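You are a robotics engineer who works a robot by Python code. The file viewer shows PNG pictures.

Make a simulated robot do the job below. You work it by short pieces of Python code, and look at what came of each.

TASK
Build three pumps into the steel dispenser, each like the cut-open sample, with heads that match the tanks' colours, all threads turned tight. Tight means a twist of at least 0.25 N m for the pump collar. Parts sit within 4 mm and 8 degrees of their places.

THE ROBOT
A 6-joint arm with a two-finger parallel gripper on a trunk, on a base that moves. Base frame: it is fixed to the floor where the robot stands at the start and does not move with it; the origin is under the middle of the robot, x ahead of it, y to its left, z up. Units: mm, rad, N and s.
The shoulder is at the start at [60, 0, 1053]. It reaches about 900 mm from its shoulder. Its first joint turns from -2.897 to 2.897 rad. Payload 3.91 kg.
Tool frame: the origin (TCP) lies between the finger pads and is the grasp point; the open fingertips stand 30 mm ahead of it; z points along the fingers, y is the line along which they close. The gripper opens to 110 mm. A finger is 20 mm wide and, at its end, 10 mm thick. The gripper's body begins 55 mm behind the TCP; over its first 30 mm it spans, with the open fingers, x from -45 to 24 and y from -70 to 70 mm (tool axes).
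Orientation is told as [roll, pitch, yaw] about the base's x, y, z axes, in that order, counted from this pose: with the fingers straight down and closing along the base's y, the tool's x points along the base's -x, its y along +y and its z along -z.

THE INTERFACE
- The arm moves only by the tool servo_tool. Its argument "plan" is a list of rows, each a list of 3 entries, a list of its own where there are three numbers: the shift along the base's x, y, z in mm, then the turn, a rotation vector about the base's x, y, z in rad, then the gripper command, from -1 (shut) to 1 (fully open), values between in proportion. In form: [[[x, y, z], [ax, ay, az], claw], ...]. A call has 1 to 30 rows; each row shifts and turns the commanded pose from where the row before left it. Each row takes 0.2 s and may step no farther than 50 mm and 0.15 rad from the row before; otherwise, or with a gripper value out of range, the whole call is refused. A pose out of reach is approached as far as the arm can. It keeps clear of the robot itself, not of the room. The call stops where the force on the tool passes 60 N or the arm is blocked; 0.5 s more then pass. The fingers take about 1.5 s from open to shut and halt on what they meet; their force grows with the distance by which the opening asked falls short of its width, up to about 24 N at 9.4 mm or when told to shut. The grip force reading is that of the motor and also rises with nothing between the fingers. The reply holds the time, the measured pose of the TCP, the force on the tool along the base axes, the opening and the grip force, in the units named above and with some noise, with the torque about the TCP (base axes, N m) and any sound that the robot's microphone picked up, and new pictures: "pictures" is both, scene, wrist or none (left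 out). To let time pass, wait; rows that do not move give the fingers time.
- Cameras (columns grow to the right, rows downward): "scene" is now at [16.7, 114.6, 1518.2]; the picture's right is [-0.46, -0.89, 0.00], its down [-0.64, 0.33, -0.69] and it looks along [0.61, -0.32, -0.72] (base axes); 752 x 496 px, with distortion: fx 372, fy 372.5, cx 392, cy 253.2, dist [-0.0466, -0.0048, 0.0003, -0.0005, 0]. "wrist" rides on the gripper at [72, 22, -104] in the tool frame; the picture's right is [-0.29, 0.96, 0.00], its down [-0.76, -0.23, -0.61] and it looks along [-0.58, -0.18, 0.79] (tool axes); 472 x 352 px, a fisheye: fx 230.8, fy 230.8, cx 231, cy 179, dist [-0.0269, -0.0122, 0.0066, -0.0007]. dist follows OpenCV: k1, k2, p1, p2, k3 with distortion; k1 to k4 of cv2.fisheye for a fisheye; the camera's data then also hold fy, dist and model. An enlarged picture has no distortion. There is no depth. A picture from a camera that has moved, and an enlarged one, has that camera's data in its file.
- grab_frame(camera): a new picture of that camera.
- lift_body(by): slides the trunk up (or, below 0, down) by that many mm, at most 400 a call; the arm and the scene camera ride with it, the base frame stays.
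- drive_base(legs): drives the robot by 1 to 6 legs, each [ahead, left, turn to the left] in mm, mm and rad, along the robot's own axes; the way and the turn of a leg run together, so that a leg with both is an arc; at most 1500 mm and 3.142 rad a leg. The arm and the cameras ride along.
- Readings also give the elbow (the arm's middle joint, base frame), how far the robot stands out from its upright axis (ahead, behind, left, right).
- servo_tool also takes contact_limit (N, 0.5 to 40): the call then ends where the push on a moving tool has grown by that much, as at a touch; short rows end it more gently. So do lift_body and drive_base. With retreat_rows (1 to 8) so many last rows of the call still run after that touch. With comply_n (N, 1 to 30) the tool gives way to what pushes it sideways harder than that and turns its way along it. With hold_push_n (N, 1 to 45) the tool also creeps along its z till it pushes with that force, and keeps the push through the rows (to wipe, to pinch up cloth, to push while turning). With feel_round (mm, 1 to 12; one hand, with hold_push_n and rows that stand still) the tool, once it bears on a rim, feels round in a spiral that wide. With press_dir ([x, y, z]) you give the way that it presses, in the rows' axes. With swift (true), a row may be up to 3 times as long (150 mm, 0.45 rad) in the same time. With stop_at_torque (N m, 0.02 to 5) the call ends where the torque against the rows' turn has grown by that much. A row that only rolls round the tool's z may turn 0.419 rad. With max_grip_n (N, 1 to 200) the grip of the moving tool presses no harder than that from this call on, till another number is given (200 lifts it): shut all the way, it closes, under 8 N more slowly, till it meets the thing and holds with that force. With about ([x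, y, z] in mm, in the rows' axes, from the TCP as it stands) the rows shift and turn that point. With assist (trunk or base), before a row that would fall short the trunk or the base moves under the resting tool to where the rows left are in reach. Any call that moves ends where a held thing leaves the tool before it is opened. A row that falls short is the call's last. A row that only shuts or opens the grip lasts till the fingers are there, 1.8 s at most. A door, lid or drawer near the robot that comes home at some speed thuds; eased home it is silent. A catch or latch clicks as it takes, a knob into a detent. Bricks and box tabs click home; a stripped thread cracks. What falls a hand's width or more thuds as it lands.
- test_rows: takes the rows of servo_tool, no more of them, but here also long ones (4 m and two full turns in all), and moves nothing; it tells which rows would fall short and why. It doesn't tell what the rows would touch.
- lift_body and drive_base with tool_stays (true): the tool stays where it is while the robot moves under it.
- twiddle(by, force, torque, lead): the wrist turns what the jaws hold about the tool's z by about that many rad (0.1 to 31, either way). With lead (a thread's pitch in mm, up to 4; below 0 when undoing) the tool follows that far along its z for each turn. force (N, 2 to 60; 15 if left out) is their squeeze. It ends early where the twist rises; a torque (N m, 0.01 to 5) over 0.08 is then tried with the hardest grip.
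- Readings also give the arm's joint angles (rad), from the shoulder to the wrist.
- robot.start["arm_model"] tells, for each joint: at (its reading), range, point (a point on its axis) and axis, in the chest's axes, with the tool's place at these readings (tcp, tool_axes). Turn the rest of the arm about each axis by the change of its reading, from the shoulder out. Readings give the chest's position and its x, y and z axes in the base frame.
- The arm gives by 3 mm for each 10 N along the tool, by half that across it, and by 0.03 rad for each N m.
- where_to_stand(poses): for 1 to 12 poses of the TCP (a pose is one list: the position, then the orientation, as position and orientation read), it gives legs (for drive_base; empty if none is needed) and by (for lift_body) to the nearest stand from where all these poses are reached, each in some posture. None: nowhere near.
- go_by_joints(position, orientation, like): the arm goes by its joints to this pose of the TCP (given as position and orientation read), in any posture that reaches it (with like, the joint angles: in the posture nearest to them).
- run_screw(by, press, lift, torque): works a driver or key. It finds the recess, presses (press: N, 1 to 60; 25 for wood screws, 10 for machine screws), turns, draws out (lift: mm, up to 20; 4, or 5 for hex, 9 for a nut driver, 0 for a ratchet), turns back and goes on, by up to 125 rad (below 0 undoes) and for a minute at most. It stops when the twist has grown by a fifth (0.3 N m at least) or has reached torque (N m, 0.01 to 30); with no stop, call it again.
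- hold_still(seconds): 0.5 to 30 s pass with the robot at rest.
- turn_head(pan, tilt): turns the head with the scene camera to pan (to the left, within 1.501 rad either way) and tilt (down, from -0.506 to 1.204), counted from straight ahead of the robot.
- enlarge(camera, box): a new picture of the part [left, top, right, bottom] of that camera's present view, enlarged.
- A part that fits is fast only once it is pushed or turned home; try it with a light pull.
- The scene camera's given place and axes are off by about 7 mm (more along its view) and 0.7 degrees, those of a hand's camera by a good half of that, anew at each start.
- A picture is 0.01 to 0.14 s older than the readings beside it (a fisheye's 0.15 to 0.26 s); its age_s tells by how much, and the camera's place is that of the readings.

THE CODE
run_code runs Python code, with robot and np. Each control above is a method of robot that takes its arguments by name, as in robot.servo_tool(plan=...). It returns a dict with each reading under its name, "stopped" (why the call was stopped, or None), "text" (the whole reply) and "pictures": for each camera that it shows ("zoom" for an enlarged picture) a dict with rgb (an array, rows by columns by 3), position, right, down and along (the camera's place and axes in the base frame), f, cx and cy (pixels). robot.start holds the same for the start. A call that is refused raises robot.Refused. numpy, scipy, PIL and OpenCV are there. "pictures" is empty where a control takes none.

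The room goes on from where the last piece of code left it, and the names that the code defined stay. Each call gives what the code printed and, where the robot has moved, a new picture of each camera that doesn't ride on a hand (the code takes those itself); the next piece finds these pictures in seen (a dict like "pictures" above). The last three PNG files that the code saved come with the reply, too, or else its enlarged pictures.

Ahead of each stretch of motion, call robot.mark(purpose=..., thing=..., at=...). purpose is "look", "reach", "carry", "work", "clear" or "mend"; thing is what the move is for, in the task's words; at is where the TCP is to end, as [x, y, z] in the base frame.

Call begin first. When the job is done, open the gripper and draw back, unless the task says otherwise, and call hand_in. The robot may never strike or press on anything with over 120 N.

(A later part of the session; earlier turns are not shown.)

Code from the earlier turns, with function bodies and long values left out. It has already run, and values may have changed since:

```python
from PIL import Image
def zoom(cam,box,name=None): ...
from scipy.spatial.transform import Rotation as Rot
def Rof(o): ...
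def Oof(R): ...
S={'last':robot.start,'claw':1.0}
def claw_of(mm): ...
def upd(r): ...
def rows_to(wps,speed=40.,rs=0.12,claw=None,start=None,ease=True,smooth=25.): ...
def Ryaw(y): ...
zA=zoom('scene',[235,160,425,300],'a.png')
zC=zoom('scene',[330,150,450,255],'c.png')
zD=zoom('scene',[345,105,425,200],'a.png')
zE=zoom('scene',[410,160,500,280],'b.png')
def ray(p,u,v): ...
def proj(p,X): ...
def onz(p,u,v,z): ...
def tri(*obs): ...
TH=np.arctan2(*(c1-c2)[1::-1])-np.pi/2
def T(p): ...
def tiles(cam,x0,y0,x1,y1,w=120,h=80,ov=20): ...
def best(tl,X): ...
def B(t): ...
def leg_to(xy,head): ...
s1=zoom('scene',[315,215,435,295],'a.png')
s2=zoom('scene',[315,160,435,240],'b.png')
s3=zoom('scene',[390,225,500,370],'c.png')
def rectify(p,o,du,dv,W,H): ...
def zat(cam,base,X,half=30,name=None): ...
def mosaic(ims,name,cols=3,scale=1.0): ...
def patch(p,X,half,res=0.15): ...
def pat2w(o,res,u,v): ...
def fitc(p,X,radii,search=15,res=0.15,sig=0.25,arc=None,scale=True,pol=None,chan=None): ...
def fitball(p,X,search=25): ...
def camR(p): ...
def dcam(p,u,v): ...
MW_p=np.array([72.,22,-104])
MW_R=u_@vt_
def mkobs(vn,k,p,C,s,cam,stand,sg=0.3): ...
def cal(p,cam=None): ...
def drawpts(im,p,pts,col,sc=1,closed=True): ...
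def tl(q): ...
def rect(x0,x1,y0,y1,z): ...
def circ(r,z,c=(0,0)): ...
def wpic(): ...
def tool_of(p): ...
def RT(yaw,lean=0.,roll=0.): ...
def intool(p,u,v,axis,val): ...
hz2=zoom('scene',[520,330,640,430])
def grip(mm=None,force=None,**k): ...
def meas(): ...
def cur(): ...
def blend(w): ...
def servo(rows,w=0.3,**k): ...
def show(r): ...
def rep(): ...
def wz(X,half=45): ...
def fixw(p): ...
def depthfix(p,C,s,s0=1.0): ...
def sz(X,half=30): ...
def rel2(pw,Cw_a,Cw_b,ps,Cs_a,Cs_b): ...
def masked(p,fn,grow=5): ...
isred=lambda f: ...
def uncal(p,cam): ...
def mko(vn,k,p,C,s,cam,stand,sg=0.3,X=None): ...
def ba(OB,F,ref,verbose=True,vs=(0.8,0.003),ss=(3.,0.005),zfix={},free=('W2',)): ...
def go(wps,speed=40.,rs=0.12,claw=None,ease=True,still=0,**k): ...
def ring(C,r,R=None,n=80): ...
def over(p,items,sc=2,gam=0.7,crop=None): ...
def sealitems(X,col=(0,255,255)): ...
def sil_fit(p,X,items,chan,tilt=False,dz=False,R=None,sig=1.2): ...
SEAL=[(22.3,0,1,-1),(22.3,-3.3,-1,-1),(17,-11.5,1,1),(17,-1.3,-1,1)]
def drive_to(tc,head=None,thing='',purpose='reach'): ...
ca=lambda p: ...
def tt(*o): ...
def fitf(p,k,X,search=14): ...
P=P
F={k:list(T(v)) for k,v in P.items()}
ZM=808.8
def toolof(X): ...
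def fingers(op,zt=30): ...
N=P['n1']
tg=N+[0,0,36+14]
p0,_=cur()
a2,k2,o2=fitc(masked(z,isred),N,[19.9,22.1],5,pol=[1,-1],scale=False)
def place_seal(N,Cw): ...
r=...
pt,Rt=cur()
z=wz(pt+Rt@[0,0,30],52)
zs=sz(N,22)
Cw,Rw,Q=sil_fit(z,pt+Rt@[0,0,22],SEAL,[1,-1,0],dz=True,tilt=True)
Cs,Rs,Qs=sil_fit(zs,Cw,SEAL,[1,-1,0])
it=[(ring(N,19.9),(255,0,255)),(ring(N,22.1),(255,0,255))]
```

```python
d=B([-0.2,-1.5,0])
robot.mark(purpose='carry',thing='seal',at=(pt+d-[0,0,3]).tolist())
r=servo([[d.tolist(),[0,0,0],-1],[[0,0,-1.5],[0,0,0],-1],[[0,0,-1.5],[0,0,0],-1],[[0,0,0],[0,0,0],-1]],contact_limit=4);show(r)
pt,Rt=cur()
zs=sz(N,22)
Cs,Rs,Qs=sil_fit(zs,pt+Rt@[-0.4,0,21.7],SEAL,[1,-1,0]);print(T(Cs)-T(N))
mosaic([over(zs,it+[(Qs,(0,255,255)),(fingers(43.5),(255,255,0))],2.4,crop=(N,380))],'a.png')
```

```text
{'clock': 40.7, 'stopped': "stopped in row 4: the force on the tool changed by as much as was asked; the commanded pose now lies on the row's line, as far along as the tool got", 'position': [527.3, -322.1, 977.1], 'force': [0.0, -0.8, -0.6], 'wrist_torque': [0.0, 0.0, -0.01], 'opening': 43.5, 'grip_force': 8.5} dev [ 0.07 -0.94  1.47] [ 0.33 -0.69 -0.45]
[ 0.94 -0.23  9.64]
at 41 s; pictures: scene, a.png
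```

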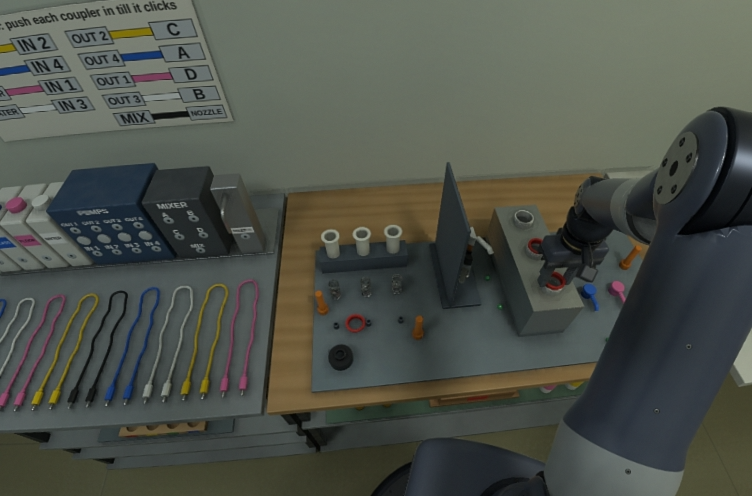

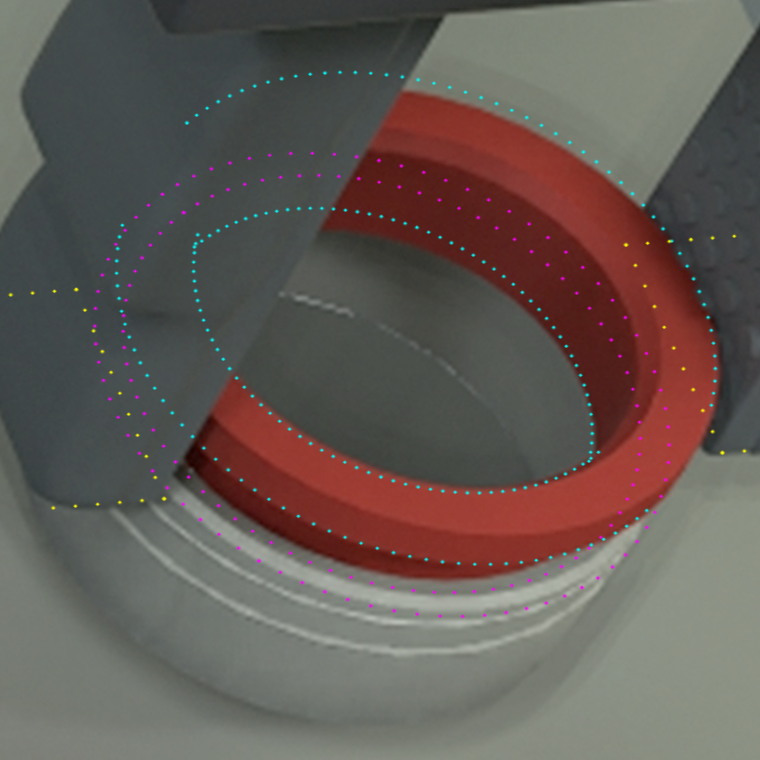

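```python
d=B([1.2,0,0])
r=servo([[(d+[0,0,-0.3]).tolist(),[0,0,0],-1],[[0,0,0],[0,0,0],-1]]);show(r)
robot.mark(purpose='clear',thing='seal',at=r['position'])
r=grip(60)
zs=sz(N,22)
Cs,Rs,Qs=sil_fit(zs,N+[0,0,3.3],SEAL,[1,-1,0],tilt=True);print(T(Cs)-T(N),np.degrees(Rs[:2,2]))
mosaic([over(zs,it+[(Qs,(0,255,255))],2.4,crop=(N,380))],'a.png')
```

```text
{'clock': 41.1, 'stopped': None, 'position': [529.0, -322.4, 976.7], 'force': [0.1, -0.4, -0.3], 'wrist_torque': [-0.01, 0.02, 0.01], 'opening': 43.5, 'grip_force': 8.6} dev [0.05 0.22 0.09] [-0.1   1.14 -1.28]
{'clock': 42.1, 'stopped': None, 'position': [528.8, -322.2, 975.7], 'force': [-1.1, -0.7, -0.7], 'wrist_torque': [0.0, -0.01, 0.0], 'opening': 59.1, 'grip_force': 0.1} dev [ 0.55  0.39 -2.15] [-0.61  1.32 -0.48]
[ 1.83 -0.22  3.3 ] [ 0.13 -0.7 ]
at 42 s; pictures: scene, a.png
```

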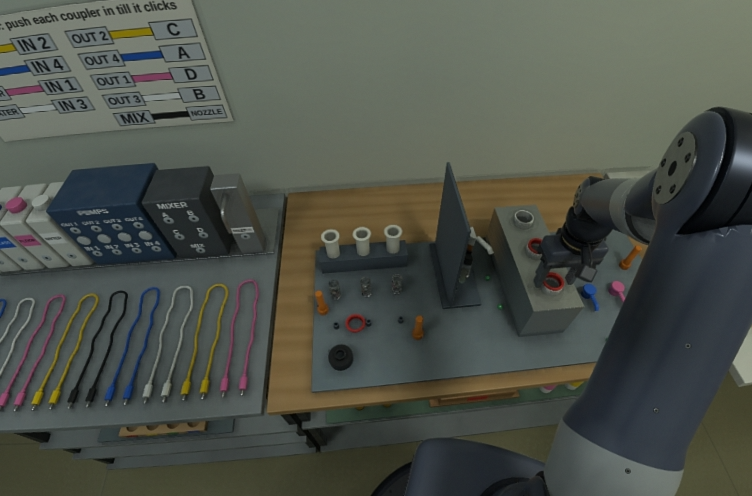

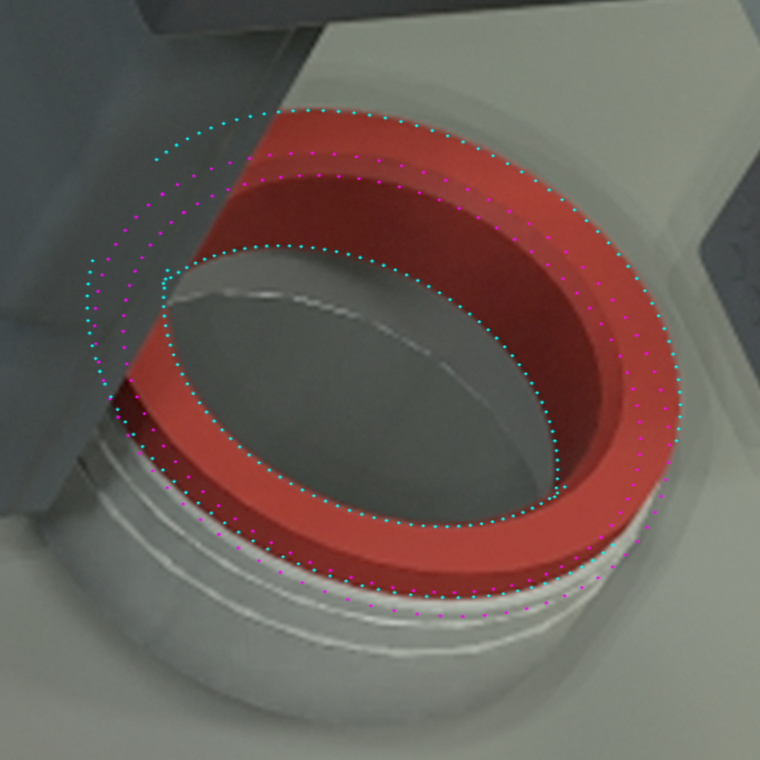

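```python
SE={'n1':Cs.copy()}
print('spout tip',tt((zC,423,160),(s1,385,238)))
print('spout root',tt((zC,385,102),(s1,368,132)))
print('head back',tt((zC,377,66),(s1,379,70)))
print('board',tt((zD,323,270),(s2,217,387)),tt((zD,352,48),(s2,436,35)))
print('disp FL',tt((zE,294,334),(s3,222,339)),'FR',tt((zE,493,340),(s3,401,392)),'BL',tt((zE,277,31),(s3,353,7)),'BR',tt((zE,439,34),(s3,499,43)))
print('sample base',tt((zE,173,355),(s3,175,286)),tt((zE,176,164),(s3,258,91)))
lane=sz(B([700,90,900]),50)
Image.fromarray(np.clip(255*(lane['rgb']/255.)**0.7,0,255).astype(np.uint8)).resize((1504,994),Image.LANCZOS).save('a.png')
```

```text
spout tip (array([ 655.24,  122.68, 1014.8 ]), [0.1, 0.1])
spout root (array([ 690.98,  142.78, 1023.3 ]), [0.1, 0.1])
head back (array([ 715.06,  148.02, 1028.5 ]), [0.4, 0.4])
board (array([ 657.13,  178.6 , 1083.3 ]), [0.1, 0.1]) (array([ 853.69,  179.15, 1084.8 ]), [0.1, 0.1])
disp FL (array([564.49,  37.03, 925.7 ]), [0.5, 0.5]) FR (array([568.35, -72.85, 923.  ]), [0.2, 0.2]) BL (array([864.51,  37.77, 924.9 ]), [0.3, 0.3]) BR (array([861.97, -72.2 , 928.  ]), [0.6, 0.6])
sample base (array([655.09, 102.2 , 815.5 ]), [0.2, 0.2]) (array([851.96, 103.63, 817.2 ]), [0.4, 0.4])
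at 42 s; pictures: a.png
```

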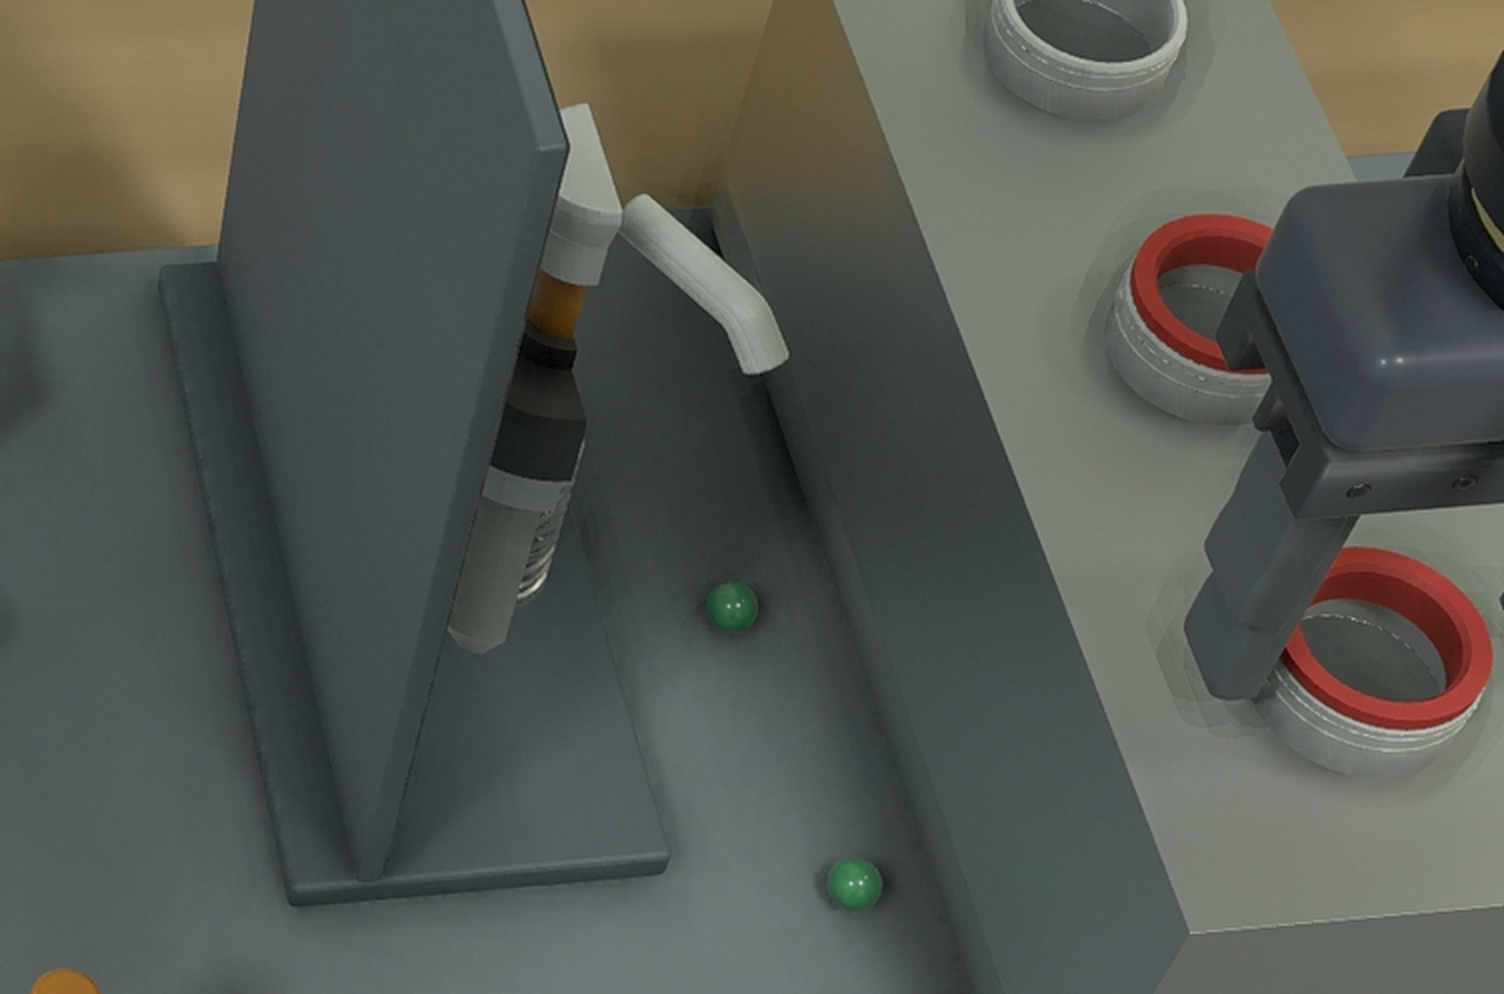

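```python
def boxpts(x,y,z,step=6):
    g=[np.linspace(a,b,max(int(np.ceil(abs(b-a)/step))+1,2)) for a,b in (x,y,z)]
    G=np.stack(np.meshgrid(*g,indexing='ij'),-1);m=np.zeros(G.shape[:3],bool)
    m[[0,-1]]=1;m[:,[0,-1]]=1;m[:,:,[0,-1]]=1
    return G[m]
def boxedges(x,y,z,step=3):
    G=boxpts(x,y,z,step);c=sum((np.isclose(G[:,i],a[0])|np.isclose(G[:,i],a[1])).astype(int) for i,a in enumerate((x,y,z)))
    return G[c>=2]
def cylpts(r,z0,z1,step=8):
    a=np.linspace(0,2*np.pi,int(2*np.pi*r/5)+1);return np.vstack([np.stack([r*np.cos(a),r*np.sin(a),0*a+zz],1) for zz in np.linspace(z0,z1,max(int(abs(z1-z0)/step)+1,2))])
CAMBOX=((-14,14),(-14,14),(-26,0))
def handpts(op,fn=boxpts):
    o=[]
    for s in (1,-1):
        o.append(fn((-10,10),(s*op/2,s*(op/2+10)),(8,30)));o.append(fn((-11,11),(s*op/2,s*(op/2+16)),(-60,8)))
    o.append(fn((-24,24),(-58,58),(-100,-55)));o.append(fn((-45,-24),(-22,22),(-100,-58)))
    o.append(fn(*CAMBOX)@MW_R.T+MW_p)
    if fn is boxpts:
        o+= [cylpts(38,-100,-135),cylpts(45,-135,-240)]
        o.append(np.array([[x,y,z] for t in np.linspace(0,1,10) for x,y,z in np.array([[35,10,-122]])*(1-t)+np.array([[82,25,-122]])*t+np.array([[0,8,0],[0,-8,0],[0,0,8],[0,0,-14]])]))
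    else: o+=[cylpts(38,-100,-135,35),cylpts(45,-135,-205,35)]
    return np.vstack(o)
pt,Rt=cur()
hz3=sz(pt+[0,0,90],52)
mosaic([over(hz3,[(pt+handpts(59,boxedges)@Rt.T,(0,255,255))],2,0.6)],'a.png')
pt2=np.array([323.14,-524.21,880.41]);Rt2=Rof(np.radians([-0.04,0.33,60.24])+[0,0,TH])
mosaic([over(ca(hz2),[(pt2+handpts(61.6,boxedges)@Rt2.T,(0,255,255))],2,0.6)],'b.png')
```

```text
at 42 s; pictures: a.png, b.png
```

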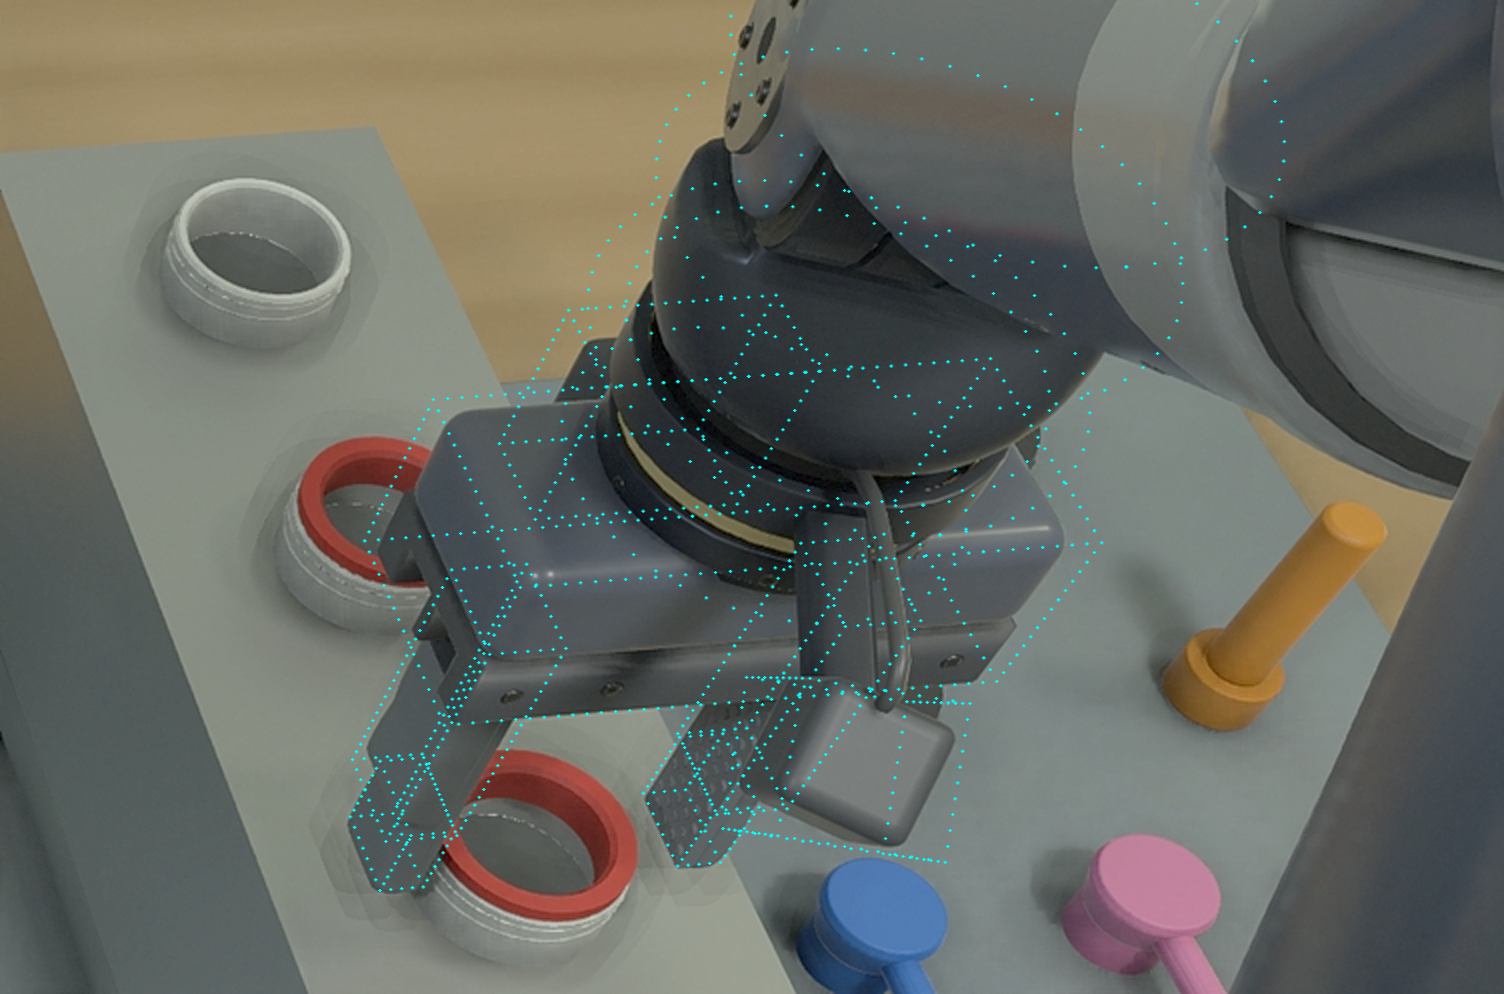

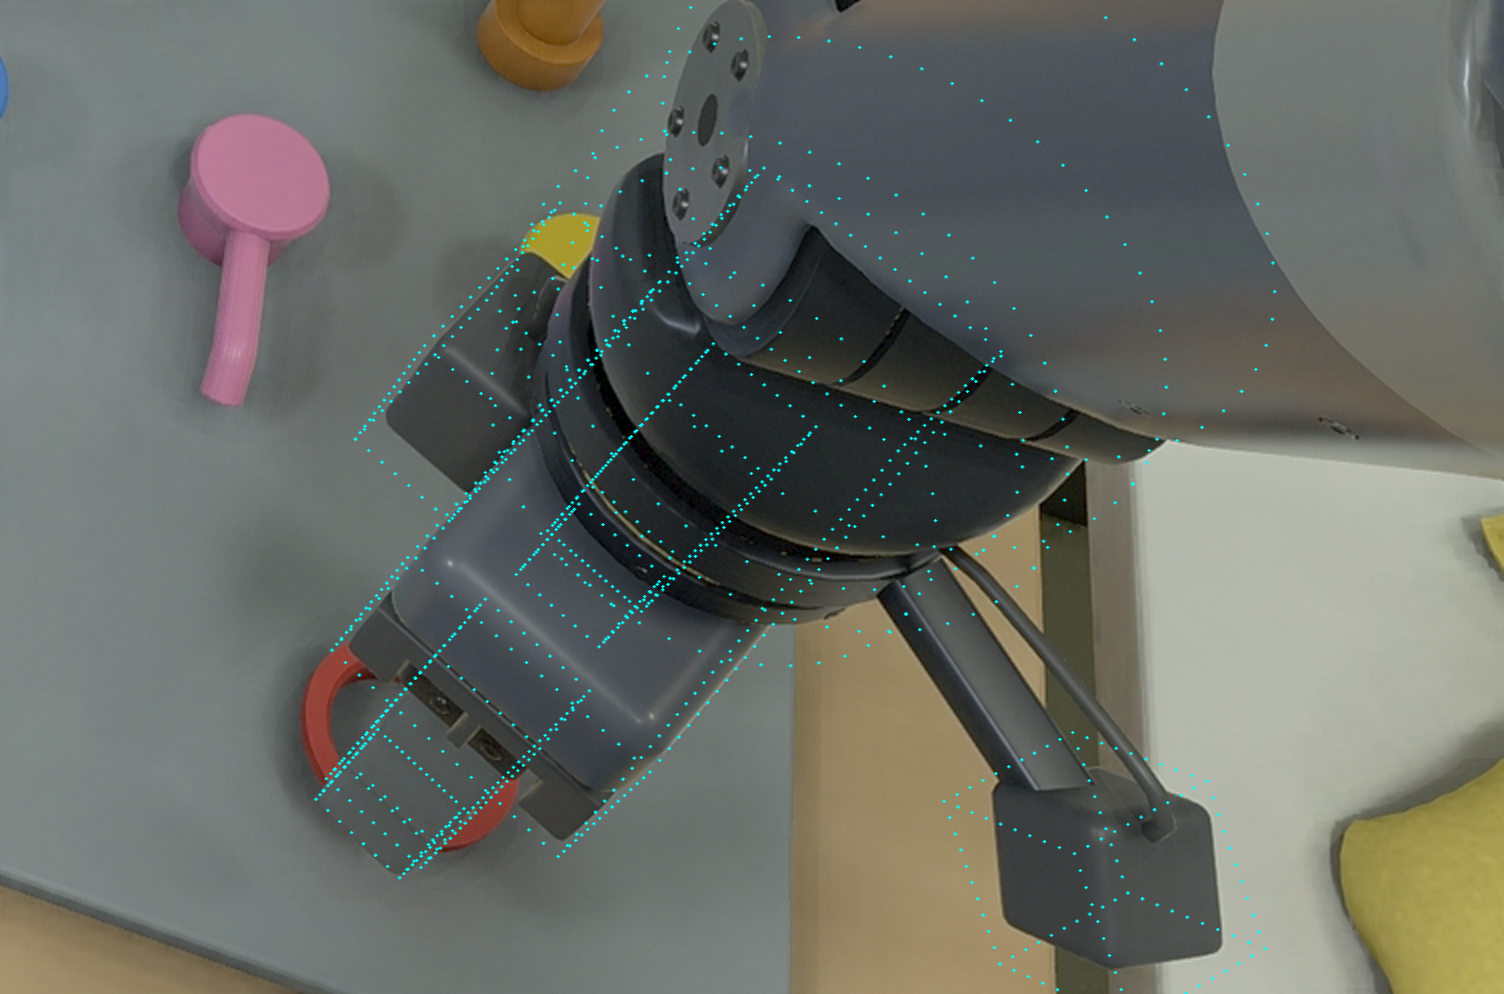

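```python
CAMBOX=((-12.5,12.5),(-12.5,12.5),(-26,0))
def handpts(op,fn=boxpts):
    o=[]
    for s in (1,-1):
        o.append(fn((-10,10),(s*op/2,s*(op/2+10)),(8,30)));o.append(fn((-10.5,10.5),(s*op/2,s*(op/2+16)),(-60,8)))
    o.append(fn((-24,24),(-56,56),(-100,-55)));o.append(fn((-45,-24),(-20,20),(-100,-60)))
    o.append(fn(*CAMBOX)@MW_R.T+MW_p)
    o+= [cylpts(37,-100,-135),cylpts(42,-135,-245)]
    o.append(np.array([[x,y,z] for t in np.linspace(0,1,10) for x,y,z in np.array([[35,10,-122]])*(1-t)+np.array([[80,24,-122]])*t+np.array([[0,7,0],[0,-7,0],[0,0,7],[0,0,-14]])]))
    return np.vstack(o)
def sd_box(Q,lo,hi):
    lo,hi=np.array(lo,float),np.array(hi,float);d=np.abs(Q-(lo+hi)/2)-(hi-lo)/2
    return np.linalg.norm(np.maximum(d,0),axis=1)+np.minimum(d.max(1),0)
def sd_cyl(Q,c,r,z0,z1):
    d=np.stack([np.hypot(Q[:,0]-c[0],Q[:,1]-c[1])-r,np.abs(Q[:,2]-(z0+z1)/2)-(z1-z0)/2],1)
    return np.linalg.norm(np.maximum(d,0),axis=1)+np.minimum(d.max(1),0)
def sd_cap(Q,a,b,r):
    a,b=np.array(a,float),np.array(b,float);t=np.clip((Q-a)@(b-a)/((b-a)@(b-a)),0,1);return np.linalg.norm(Q-a-t[:,None]*(b-a),axis=1)-r
OBST={'mat':(sd_box,([400,-500,700],[1000,600,ZM])),'disp':(sd_box,([565,-72.5,800],[864,38,926])),'board':(sd_box,([656,175,800],[855,183,1086])),
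'sbase':(sd_box,([655,102,800],[853,198,817])),'sample':(sd_box,([675,147,855],[726,176,990])),'shead':(sd_box,([684,147,985],[716,165,1031])),'sspring':(sd_cyl,((700,148),13,884,942)),
'spout':(sd_cap,([691,143,1023],[664,128,1021],5)),'spout2':(sd_cap,([664,128,1021],[655,122.5,1014],5)),
'rack':(sd_box,([788,262,800],[832,492,858])),'wall':(sd_box,([1080,-900,0],[1200,900,2000]))}
for k in ('n1','n2','n3'): OBST[k]=(sd_cyl,(np.array(F[k][:2])+[1.3,-0.5],23.5,920,950))
for k in ('k1','k2','k3'): OBST[k]=(sd_cyl,(F[k][:2],21.5,800,923))
for k in ('s1','s2','s3'): OBST[k]=(sd_cyl,(F[k][:2],12.5,800,862))
for k in ('p1','p2','p3'): OBST[k]=(sd_cyl,(F[k][:2],8.5,800,888)); OBST[k+'b']=(sd_cyl,(F[k][:2],13,800,826))
for k in ('c1','c2','c3'): OBST[k]=(sd_cyl,(F[k][:2],26,800,836))
for k in ('hb','hp','hy'): OBST[k]=(sd_cyl,(F[k][:2],15.5,800,835)); OBST[k+'s']=(sd_cap,([F[k][0]-15,F[k][1],829],[F[k][0]-53,F[k][1],822],6))
for k in ('b1','b2','b3'): OBST[k]=(sd_cyl,(F[k][:2],6.5,800,822))
tees=[T(onz(ca(zA),u,v,822)) for u,v in ((183,306),(282,309),(382,312))];print(tees)
for i,t in enumerate(tees): OBST['t%d'%i]=(sd_cyl,(t[:2],6.8,800,823))
Tm=Rot.from_euler('z',-TH).as_matrix()
def clear_at(p,R,op,held=None,skip=(),pts=None):
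    H=handpts(op) if pts is None else pts
    if held is not None: H=np.vstack([H,held])
    Q=(np.array(p)+H@R.T)@Tm.T
    return {k:float(f(Q,*a).min()) for k,(f,a) in OBST.items() if k not in skip}
def check(rows,op,held=None,skip=(),start=None,n=4):
    p,R=cur() if start is None else start;H=handpts(op);worst={}
    for j,(a,b,c) in enumerate(rows):
        for t in (0.5,1):
            d=clear_at(p+np.array(a)*t,Rot.from_rotvec(np.array(b)*t).as_matrix()@R,op,held,skip,H)
            for k,v in d.items():
                if k not in worst or v<worst[k][0]: worst[k]=(round(v,1),j)
        p=p+a;R=Rot.from_rotvec(b).as_matrix()@R
    w=sorted(worst.items(),key=lambda kv:kv[1][0])[:n];print('clearance',w,'rows',len(rows));return w[0][1][0]
def path(wps,speed=40.,rs=0.13,claw=None,rad=35.,still=0,start=None,vend=None):
    """flowing path: corners rounded, speed eased at both ends"""
    p0,Ra=cur() if start is None else start
    Pp=[p0];Rs=[Ra]
    for w in wps: Pp.append(np.array(w[0],float));Rs.append(w[1])
    # rounded polyline
    pts=[Pp[0]];mark=[0]
    for i in range(1,len(Pp)):
        if i==len(Pp)-1: pts.append(Pp[i]);mark.append(len(pts)-1);break
        a,b,c=Pp[i-1],Pp[i],Pp[i+1];la,lc=np.linalg.norm(b-a),np.linalg.norm(c-b)
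        rr=wps[i-1][2] if len(wps[i-1])>2 else rad
        da,dc=min(rr,la*0.5),min(rr,lc*0.5);s=b+(a-b)/max(la,1e-6)*da;e=b+(c-b)/max(lc,1e-6)*dc
        for k,t in enumerate(np.linspace(0,1,9)):
            pts.append((1-t)**2*s+2*t*(1-t)*b+t*t*e)
            if k==4: mark.append(len(pts)-1)
    pts=np.array(pts);L=np.r_[0,np.cumsum(np.linalg.norm(np.diff(pts,axis=0),axis=1)+1e-6)]
    ks=[(L[mark[i]],Rs[i]) for i in range(len(Rs)) if Rs[i] is not None]
    if ks[-1][0]<L[-1]: ks.append((L[-1],ks[-1][1]))
    def Rat(s):
        for (s0,A),(s1,Bb) in zip(ks[:-1],ks[1:]):
            if s<=s1+1e-9:
                rv=Rot.from_matrix(Bb@A.T).as_rotvec();return Rot.from_rotvec(rv*(s-s0)/(s1-s0)).as_matrix()@A,np.linalg.norm(rv)/(s1-s0)
        return ks[-1][1],0
    ss=np.linspace(0,L[-1],600);v=np.array([min(speed,rs/max(Rat(s)[1],1e-9)) for s in ss])
    acc=14.;ve=3. if vend is None else vend
    v[0]=min(v[0],6);v[-1]=min(v[-1],ve);ds=ss[1]
    for i in range(1,600): v[i]=min(v[i],np.sqrt(v[i-1]**2+2*acc*ds))
    for i in range(598,-1,-1): v[i]=min(v[i],np.sqrt(v[i+1]**2+2*acc*0.6*ds))
    t=np.r_[0,np.cumsum(ds/((v[1:]+v[:-1])/2))];n=int(np.ceil(t[-1]))
    rows=[];pp,RR=p0,Ra;c=S['claw'] if claw is None else claw
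    for j,tt_ in enumerate(np.linspace(0,t[-1],n+1)[1:]):
        s=np.interp(tt_,t,ss);p=np.array([np.interp(s,L,pts[:,a]) for a in range(3)]);R=Rat(s)[0]
        rows.append([(p-pp).tolist(),Rot.from_matrix(R@RR.T).as_rotvec().tolist(),float(c(s/L[-1]) if callable(c) else c)]);pp,RR=p,R
    return rows+[[[0,0,0],[0,0,0],rows[-1][2]]]*still
def run(rows,**k):
    r=servo(rows,**k);show(r);return r
p0,_=cur();tg=P['r2']+[0,0,23.5]
rows=path([(p0+[0,0,35],RT(0)),(B([555,90,1010]),None),(B([560,300,960]),None),(tg+[0,0,70],RT(-55)),(tg,None)],speed=45,claw=claw_of(58),still=1)
if check(rows,58,skip=('n1',))>4:
    robot.mark(purpose='reach',thing='seal',at=tg.tolist())
    r=run(rows)
    z=wz(P['r2'],52)
    C,Rw,Q=sil_fit(z,P['r2'],SEAL,[1,-1,0],dz=True);print(toolof(C),C-P['r2'])
    mosaic([over(z,[(Q,(0,255,255))],1.5)],'a.png')
```

```text
[array([630.75, 449.23, 822.  ]), array([631.09, 374.63, 822.  ]), array([631.47, 299.55, 822.  ])]
clearance [('mat', (4.7, 70)), ('t1', (13.6, 71)), ('t0', (18.3, 71)), ('p1', (21.0, 70))] rows 72
{'clock': 58.2, 'stopped': None, 'position': [749.0, 38.7, 843.6], 'force': [-0.2, 0.6, 0.1], 'wrist_torque': [0.06, -0.03, 0.02], 'opening': 57.5, 'grip_force': 0.0} dev [ 0.5  -0.35  0.33] [-6.35 -1.39 -0.23]
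[ 0.45  2.27 25.7 ] [ 2.38  0.51 -2.1 ]
at 58 s; pictures: scene, a.png
```

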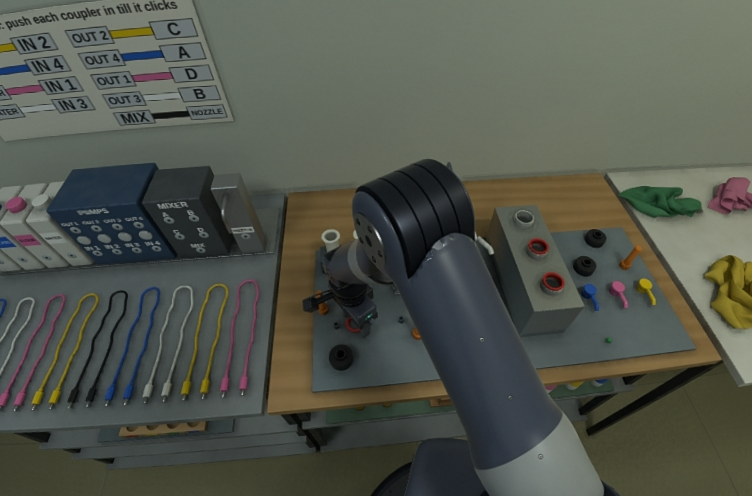

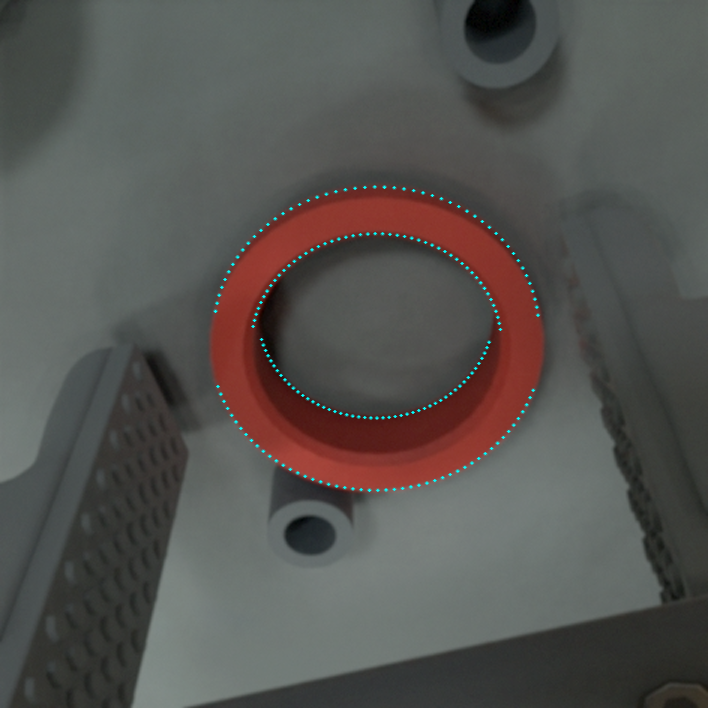

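```python
_path=path
def path(wps,speed=45.,**k): return _path(wps,speed=float(speed),**k)
pt,Rt=cur();d=Rt@np.array([1.0,2.2,0]);d[2]=0
r=servo([[d.tolist(),[0,0,0],S['claw']],[[0,0,0],[0,0,0],-1.0]],max_grip_n=10);show(r)
for k in ('n1','n2','n3'): P[k+'c']=P[k]+B([1.3,-0.5,0])
N=P['n3c'];tg=N+[0,0,50]
p0,_=cur()
heldseal=cylpts(22.5,23,35)
rows=path([(p0+[0,0,70],RT(-55)),(B([560,290,975]),None),(B([565,70,1020]),None),(tg+[0,0,25],RT(-20)),(tg,None)],still=2)
if check(rows,44,heldseal,skip=('mat','t1'))>4:
    robot.mark(purpose='carry',thing='seal',at=(N+[0,0,30]).tolist())
    r=run(rows);rep()
    pt,Rt=cur()
    z=wz(pt+Rt@[0,0,36],58)
    Cw,Rw,Q=sil_fit(z,pt+Rt@[0,0,23],SEAL,[1,-1,0],dz=True,tilt=True);print('seal',toolof(Cw),np.degrees(Rw[:2,2]),T(Cw)-T(N))
    a2,k2,o2=fitc(masked(z,isred),N,[19.9,22.1],5,pol=[1,-1],scale=False);print('neck',T(a2)-T(N))
    zs=sz(N+[0,0,10],24)
    Cs,Rs,Qs=sil_fit(zs,Cw,SEAL,[1,-1,0]);b2,k4,o4=fitc(masked(zs,isred),N,[19.9,22.1],5,pol=[1,-1],scale=False);print('scene',T(Cs)-T(N),T(b2)-T(N))
    mosaic([over(z,[(Q,(0,255,255)),(ring(a2,19.9),(255,0,255)),(ring(a2,22.1),(255,0,255))],1.6),over(zs,[(ring(N,19.9),(255,0,255)),(ring(N,22.1),(255,0,255)),(Qs,(0,255,255))],1.2)],'a.png')
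```

```text
{'clock': 59.5, 'stopped': None, 'position': [751.5, 40.1, 845.4], 'force': [1.3, -0.5, 0.9], 'wrist_torque': [-0.04, -0.01, 0.02], 'opening': 43.4, 'grip_force': 9.8} dev [ 1.4  -0.5   1.07] [-3.01 -1.07 -1.16]
clearance [('n3', (11.2, 21)), ('t0', (12.0, 0)), ('p1', (22.9, 0)), ('disp', (35.2, 21))] rows 22
{'clock': 64.2, 'stopped': None, 'position': [694.6, -415.2, 995.8], 'force': [0.3, 0.3, 0.5], 'wrist_torque': [0.01, -0.02, 0.02], 'opening': 43.4, 'grip_force': 9.2} dev [ 1.05 -0.54 -0.1 ] [-3.73  2.17 -1.04]
tcp [ 693.79 -415.02  996.17] T [808.3  -15.83 996.17] ori deg [ -0.07  -0.02 -20.02] [-0.096, 1.161, 0.0, 0.627, -0.003, 1.351, 0.044]
seal [-1.64 -0.2  24.75] [-0.11 -0.77] [ 1.83 -0.77 25.22]
neck [-0.3  -0.02  0.  ]
scene [ 1.84 -0.05 25.22] [-0.29  0.2   0.  ]
at 64 s; pictures: scene, a.png
```

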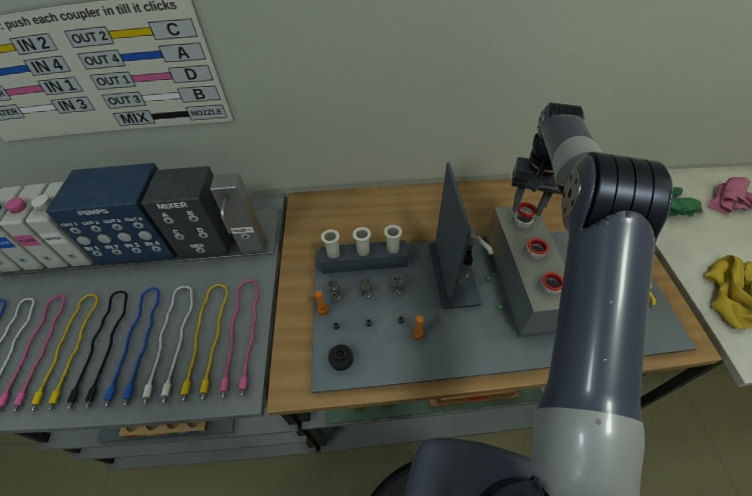

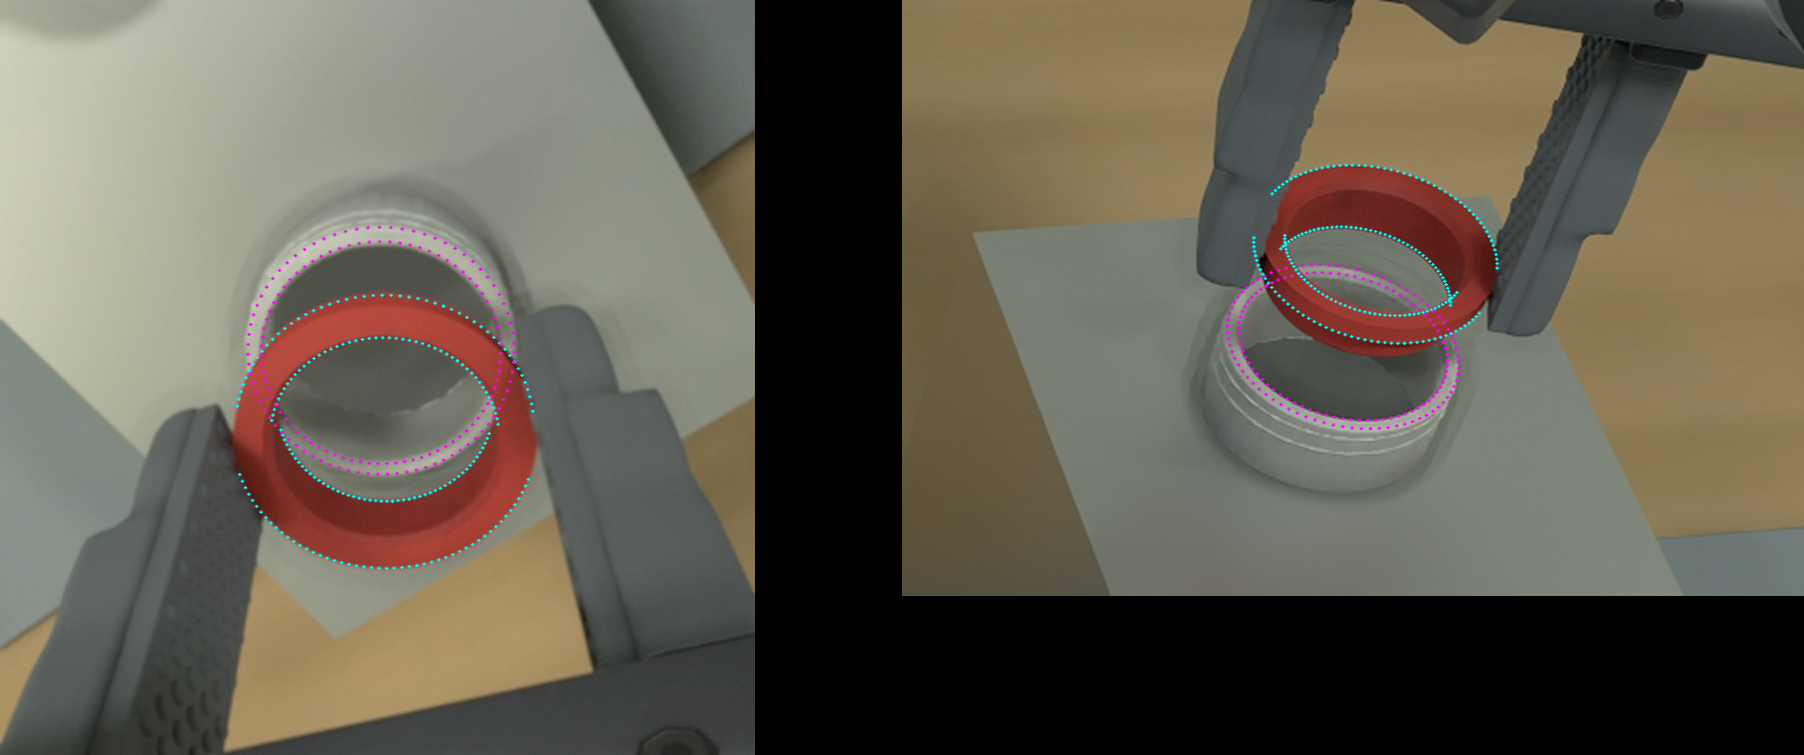

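```python
Nn=N+B([0.7,-0.1,0])
r=place_seal(Nn,Cw+B([0,0.3,0]))
pt,Rt=cur();zs=sz(N,22)
Cs,Rs,Qs=sil_fit(zs,pt+Rt@[-1.6,0,24.7],SEAL,[1,-1,0],tilt=True);print(T(Cs)-T(N),np.degrees(Rs[:2,2]))
if Cs[2]-N[2]<8.5 and np.abs(np.degrees(Rs[:2,2])).max()<4:
    robot.mark(purpose='clear',thing='seal',at=r['position'])
    r=grip(60)
    zs=sz(N,22)
    Cs,Rs,Qs=sil_fit(zs,N+[0,0,3.3],SEAL,[1,-1,0],tilt=True);print('after',T(Cs)-T(N),np.degrees(Rs[:2,2]))
mosaic([over(zs,[(Qs,(0,255,255))],2.4,crop=(N,380))],'a.png')
```

```text
{'clock': 66.1, 'stopped': "stopped in row 5: the force on the tool changed by as much as was asked; the commanded pose now lies on the row's line, as far along as the tool got", 'position': [693.3, -414.5, 977.0], 'force': [-1.9, -0.8, 0.6], 'wrist_torque': [-0.01, 0.03, -0.01], 'opening': 43.3, 'grip_force': 8.5} dev [-0.5   0.19  0.5 ] [-2.54  1.94 -0.07]
[ 0.17 -0.27  6.1 ] [-6.86  4.26]
at 66 s; pictures: scene, a.png
```

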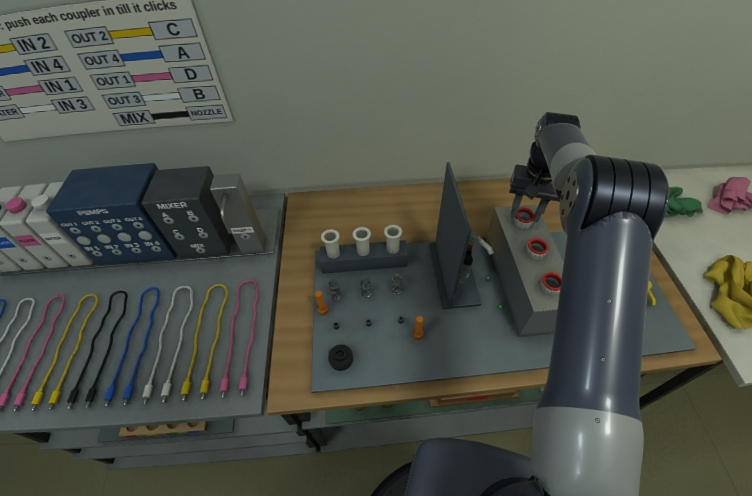

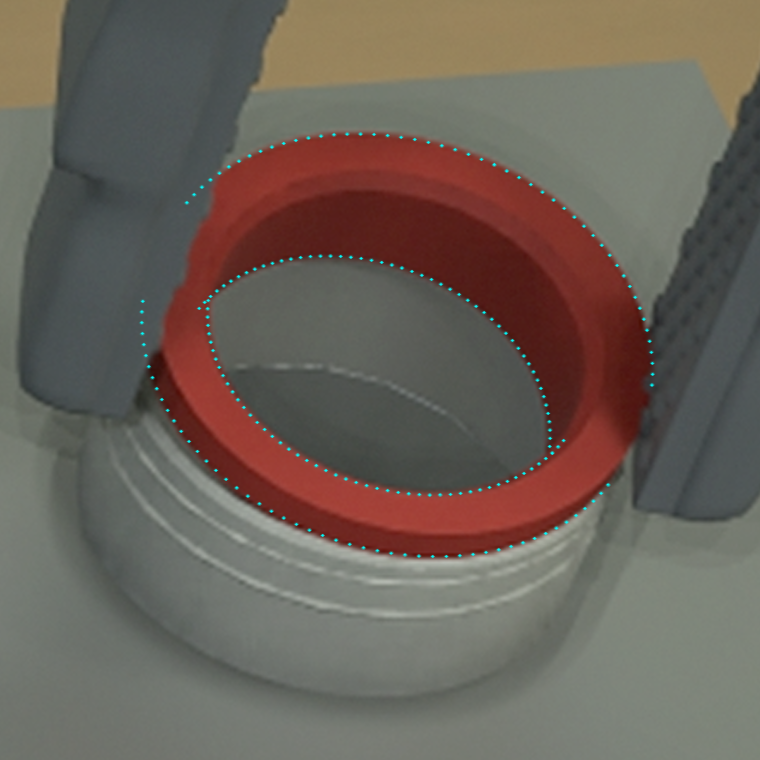

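```python
r=servo([[B([-0.8,0.3,0]).tolist(),[0,0,0],-1]]);show(r)
robot.mark(purpose='clear',thing='seal',at=r['position'])
r=grip(60)
zs=sz(N,22)
Cs,Rs,Qs=sil_fit(zs,N+[0,0,3.3],SEAL,[1,-1,0],tilt=True);print('after',T(Cs)-T(N),np.degrees(Rs[:2,2]))
mosaic([over(zs,[(Qs,(0,255,255))],2.4,crop=(N,380))],'a.png')
```

```text
{'clock': 66.4, 'stopped': None, 'position': [693.3, -414.4, 977.1], 'force': [-1.0, 0.3, -0.2], 'wrist_torque': [0.0, 0.04, 0.02], 'opening': 43.3, 'grip_force': 8.3} dev [ 0.55 -0.57  0.06] [-0.12 -0.06 -0.07]
{'clock': 67.6, 'stopped': None, 'position': [691.2, -413.7, 977.6], 'force': [-0.6, 0.8, -1.0], 'wrist_torque': [-0.03, -0.03, 0.02], 'opening': 60.1, 'grip_force': 0.0} dev [-0.23 -0.19  0.92] [ 8.16 -3.94 -0.48]
after [ 0.48 -0.15  3.3 ] [ 0.27 -0.53]
at 68 s; pictures: scene, a.png
```

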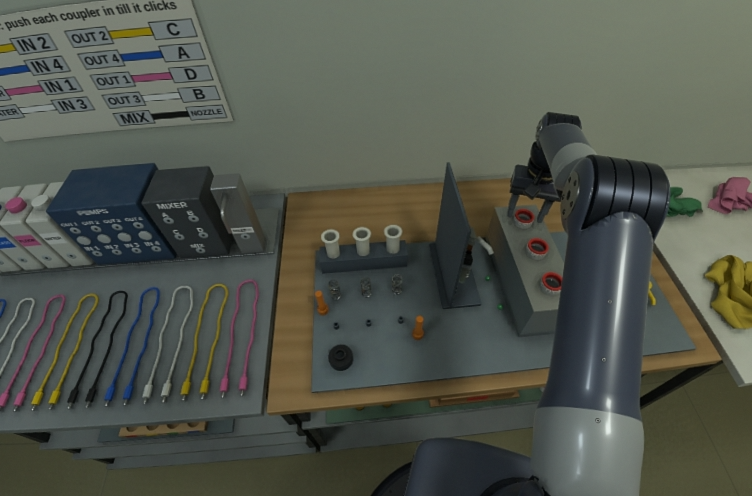

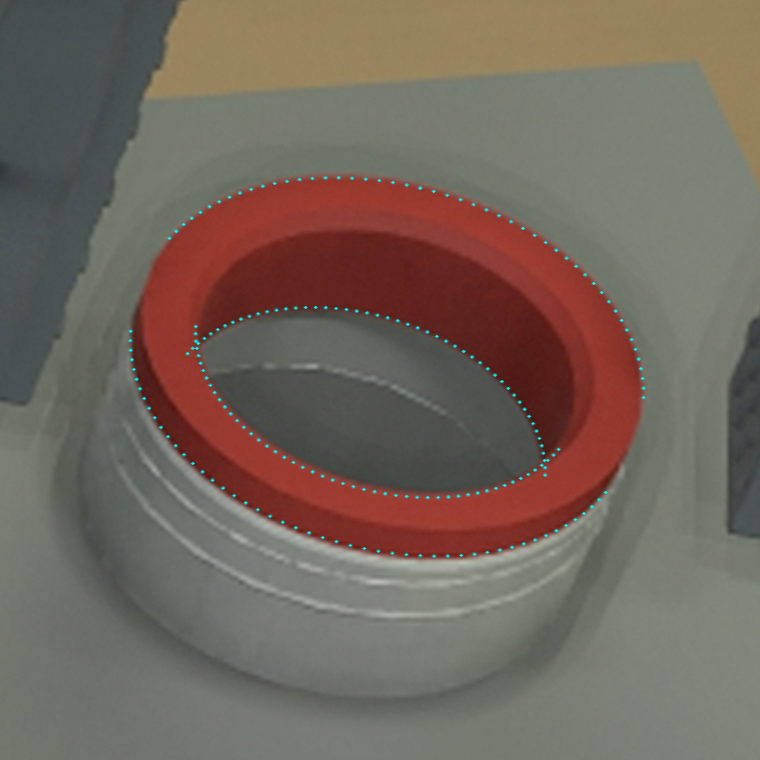

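```python
SE['n3']=Cs.copy()
for k in ('n1','n2','n3'): OBST[k]=(sd_cyl,(T(P[k+'c'])[:2],23.5,920,953.5))
def ballpose(Xb,yaw,lean,xo,dy=0,roll=0,op=24):
    R=RT(yaw,lean,roll)
    tips=np.array([[x,y,30] for x in (-10,10) for y in (-op/2-8,op/2+8)])
    # ball in tool: (xo,dy,zb); lowest tip 1.2 mm above the mat
    # height of tip = Xb.z + (R@(tip-b))[2]
    best_=min((R@(t-np.array([xo,dy,0])))[2] for t in tips)
    zb=(Xb[2]+best_-(ZM+1.2))/R[2,2]
    b=np.array([xo,dy,zb]);return Xb-R@b,R,b
H24=handpts(24)
for k in ('b3','b2'):
    out=[]
    for yaw in range(-180,180,10):
        for lean in range(-50,51,5):
            for xo in (-5,0,5):
                p,R,b=ballpose(P[k],yaw,lean,xo)
                if b[2]>27.3: continue
                d=clear_at(p,R,24,skip=('mat',k),pts=H24[::2]);kk=min(d,key=d.get);out.append((round(d[kk],1),yaw,lean,xo,round(b[2],1),kk))
    out.sort(reverse=True);print(k,T(P[k]),out[:14])
```

```text
b3 [641.73  60.48 815.35] [(4.2, 110, -40, -5, np.float64(27.2), 'disp'), (3.5, 110, -35, -5, np.float64(27.0), 'disp'), (2.9, 110, -30, -5, np.float64(26.7), 'disp'), (2.5, 120, -40, -5, np.float64(27.2), 'disp'), (2.5, -70, 40, 5, np.float64(27.2), 'disp'), (1.8, 120, -35, -5, np.float64(27.0), 'disp'), (1.8, -70, 35, 5, np.float64(27.0), 'disp'), (1.2, 120, -30, -5, np.float64(26.7), 'disp'), (1.2, -70, 30, 5, np.float64(26.7), 'disp'), (1.0, 110, -25, -5, np.float64(26.4), 'spout2'), (0.9, 130, -40, -5, np.float64(27.2), 'disp'), (0.8, -70, 25, 5, np.float64(26.4), 'disp'), (0.4, 120, -25, -5, np.float64(26.4), 'disp'), (0.3, 90, -15, 0, np.float64(27.1), 'spout')]
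b2 [724.65  69.38 815.35] [(3.3, 70, -10, 0, np.float64(26.3), 'disp'), (2.5, 80, -10, 0, np.float64(26.3), 'shead'), (2.1, 80, -10, -5, np.float64(25.5), 'n2'), (1.8, 70, -10, 5, np.float64(27.2), 'sspring'), (1.6, 90, -10, -5, np.float64(25.5), 'n2'), (1.1, 70, -5, 5, np.float64(25.9), 'disp'), (0.8, 100, -10, -5, np.float64(25.5), 'n2'), (-0.6, 110, -10, -5, np.float64(25.5), 'disp'), (-0.8, 100, -10, 0, np.float64(26.3), 'shead'), (-0.8, 90, -10, 0, np.float64(26.3), 'shead'), (-0.8, 80, -5, 5, np.float64(25.9), 'n2'), (-1.2, 70, -15, -5, np.float64(25.8), 'sample'), (-1.3, 80, -10, 5, np.float64(27.2), 'shead'), (-1.5, 70, -10, -5, np.float64(25.5), 'disp')]
at 68 s; pictures: none, as the robot has not moved
```

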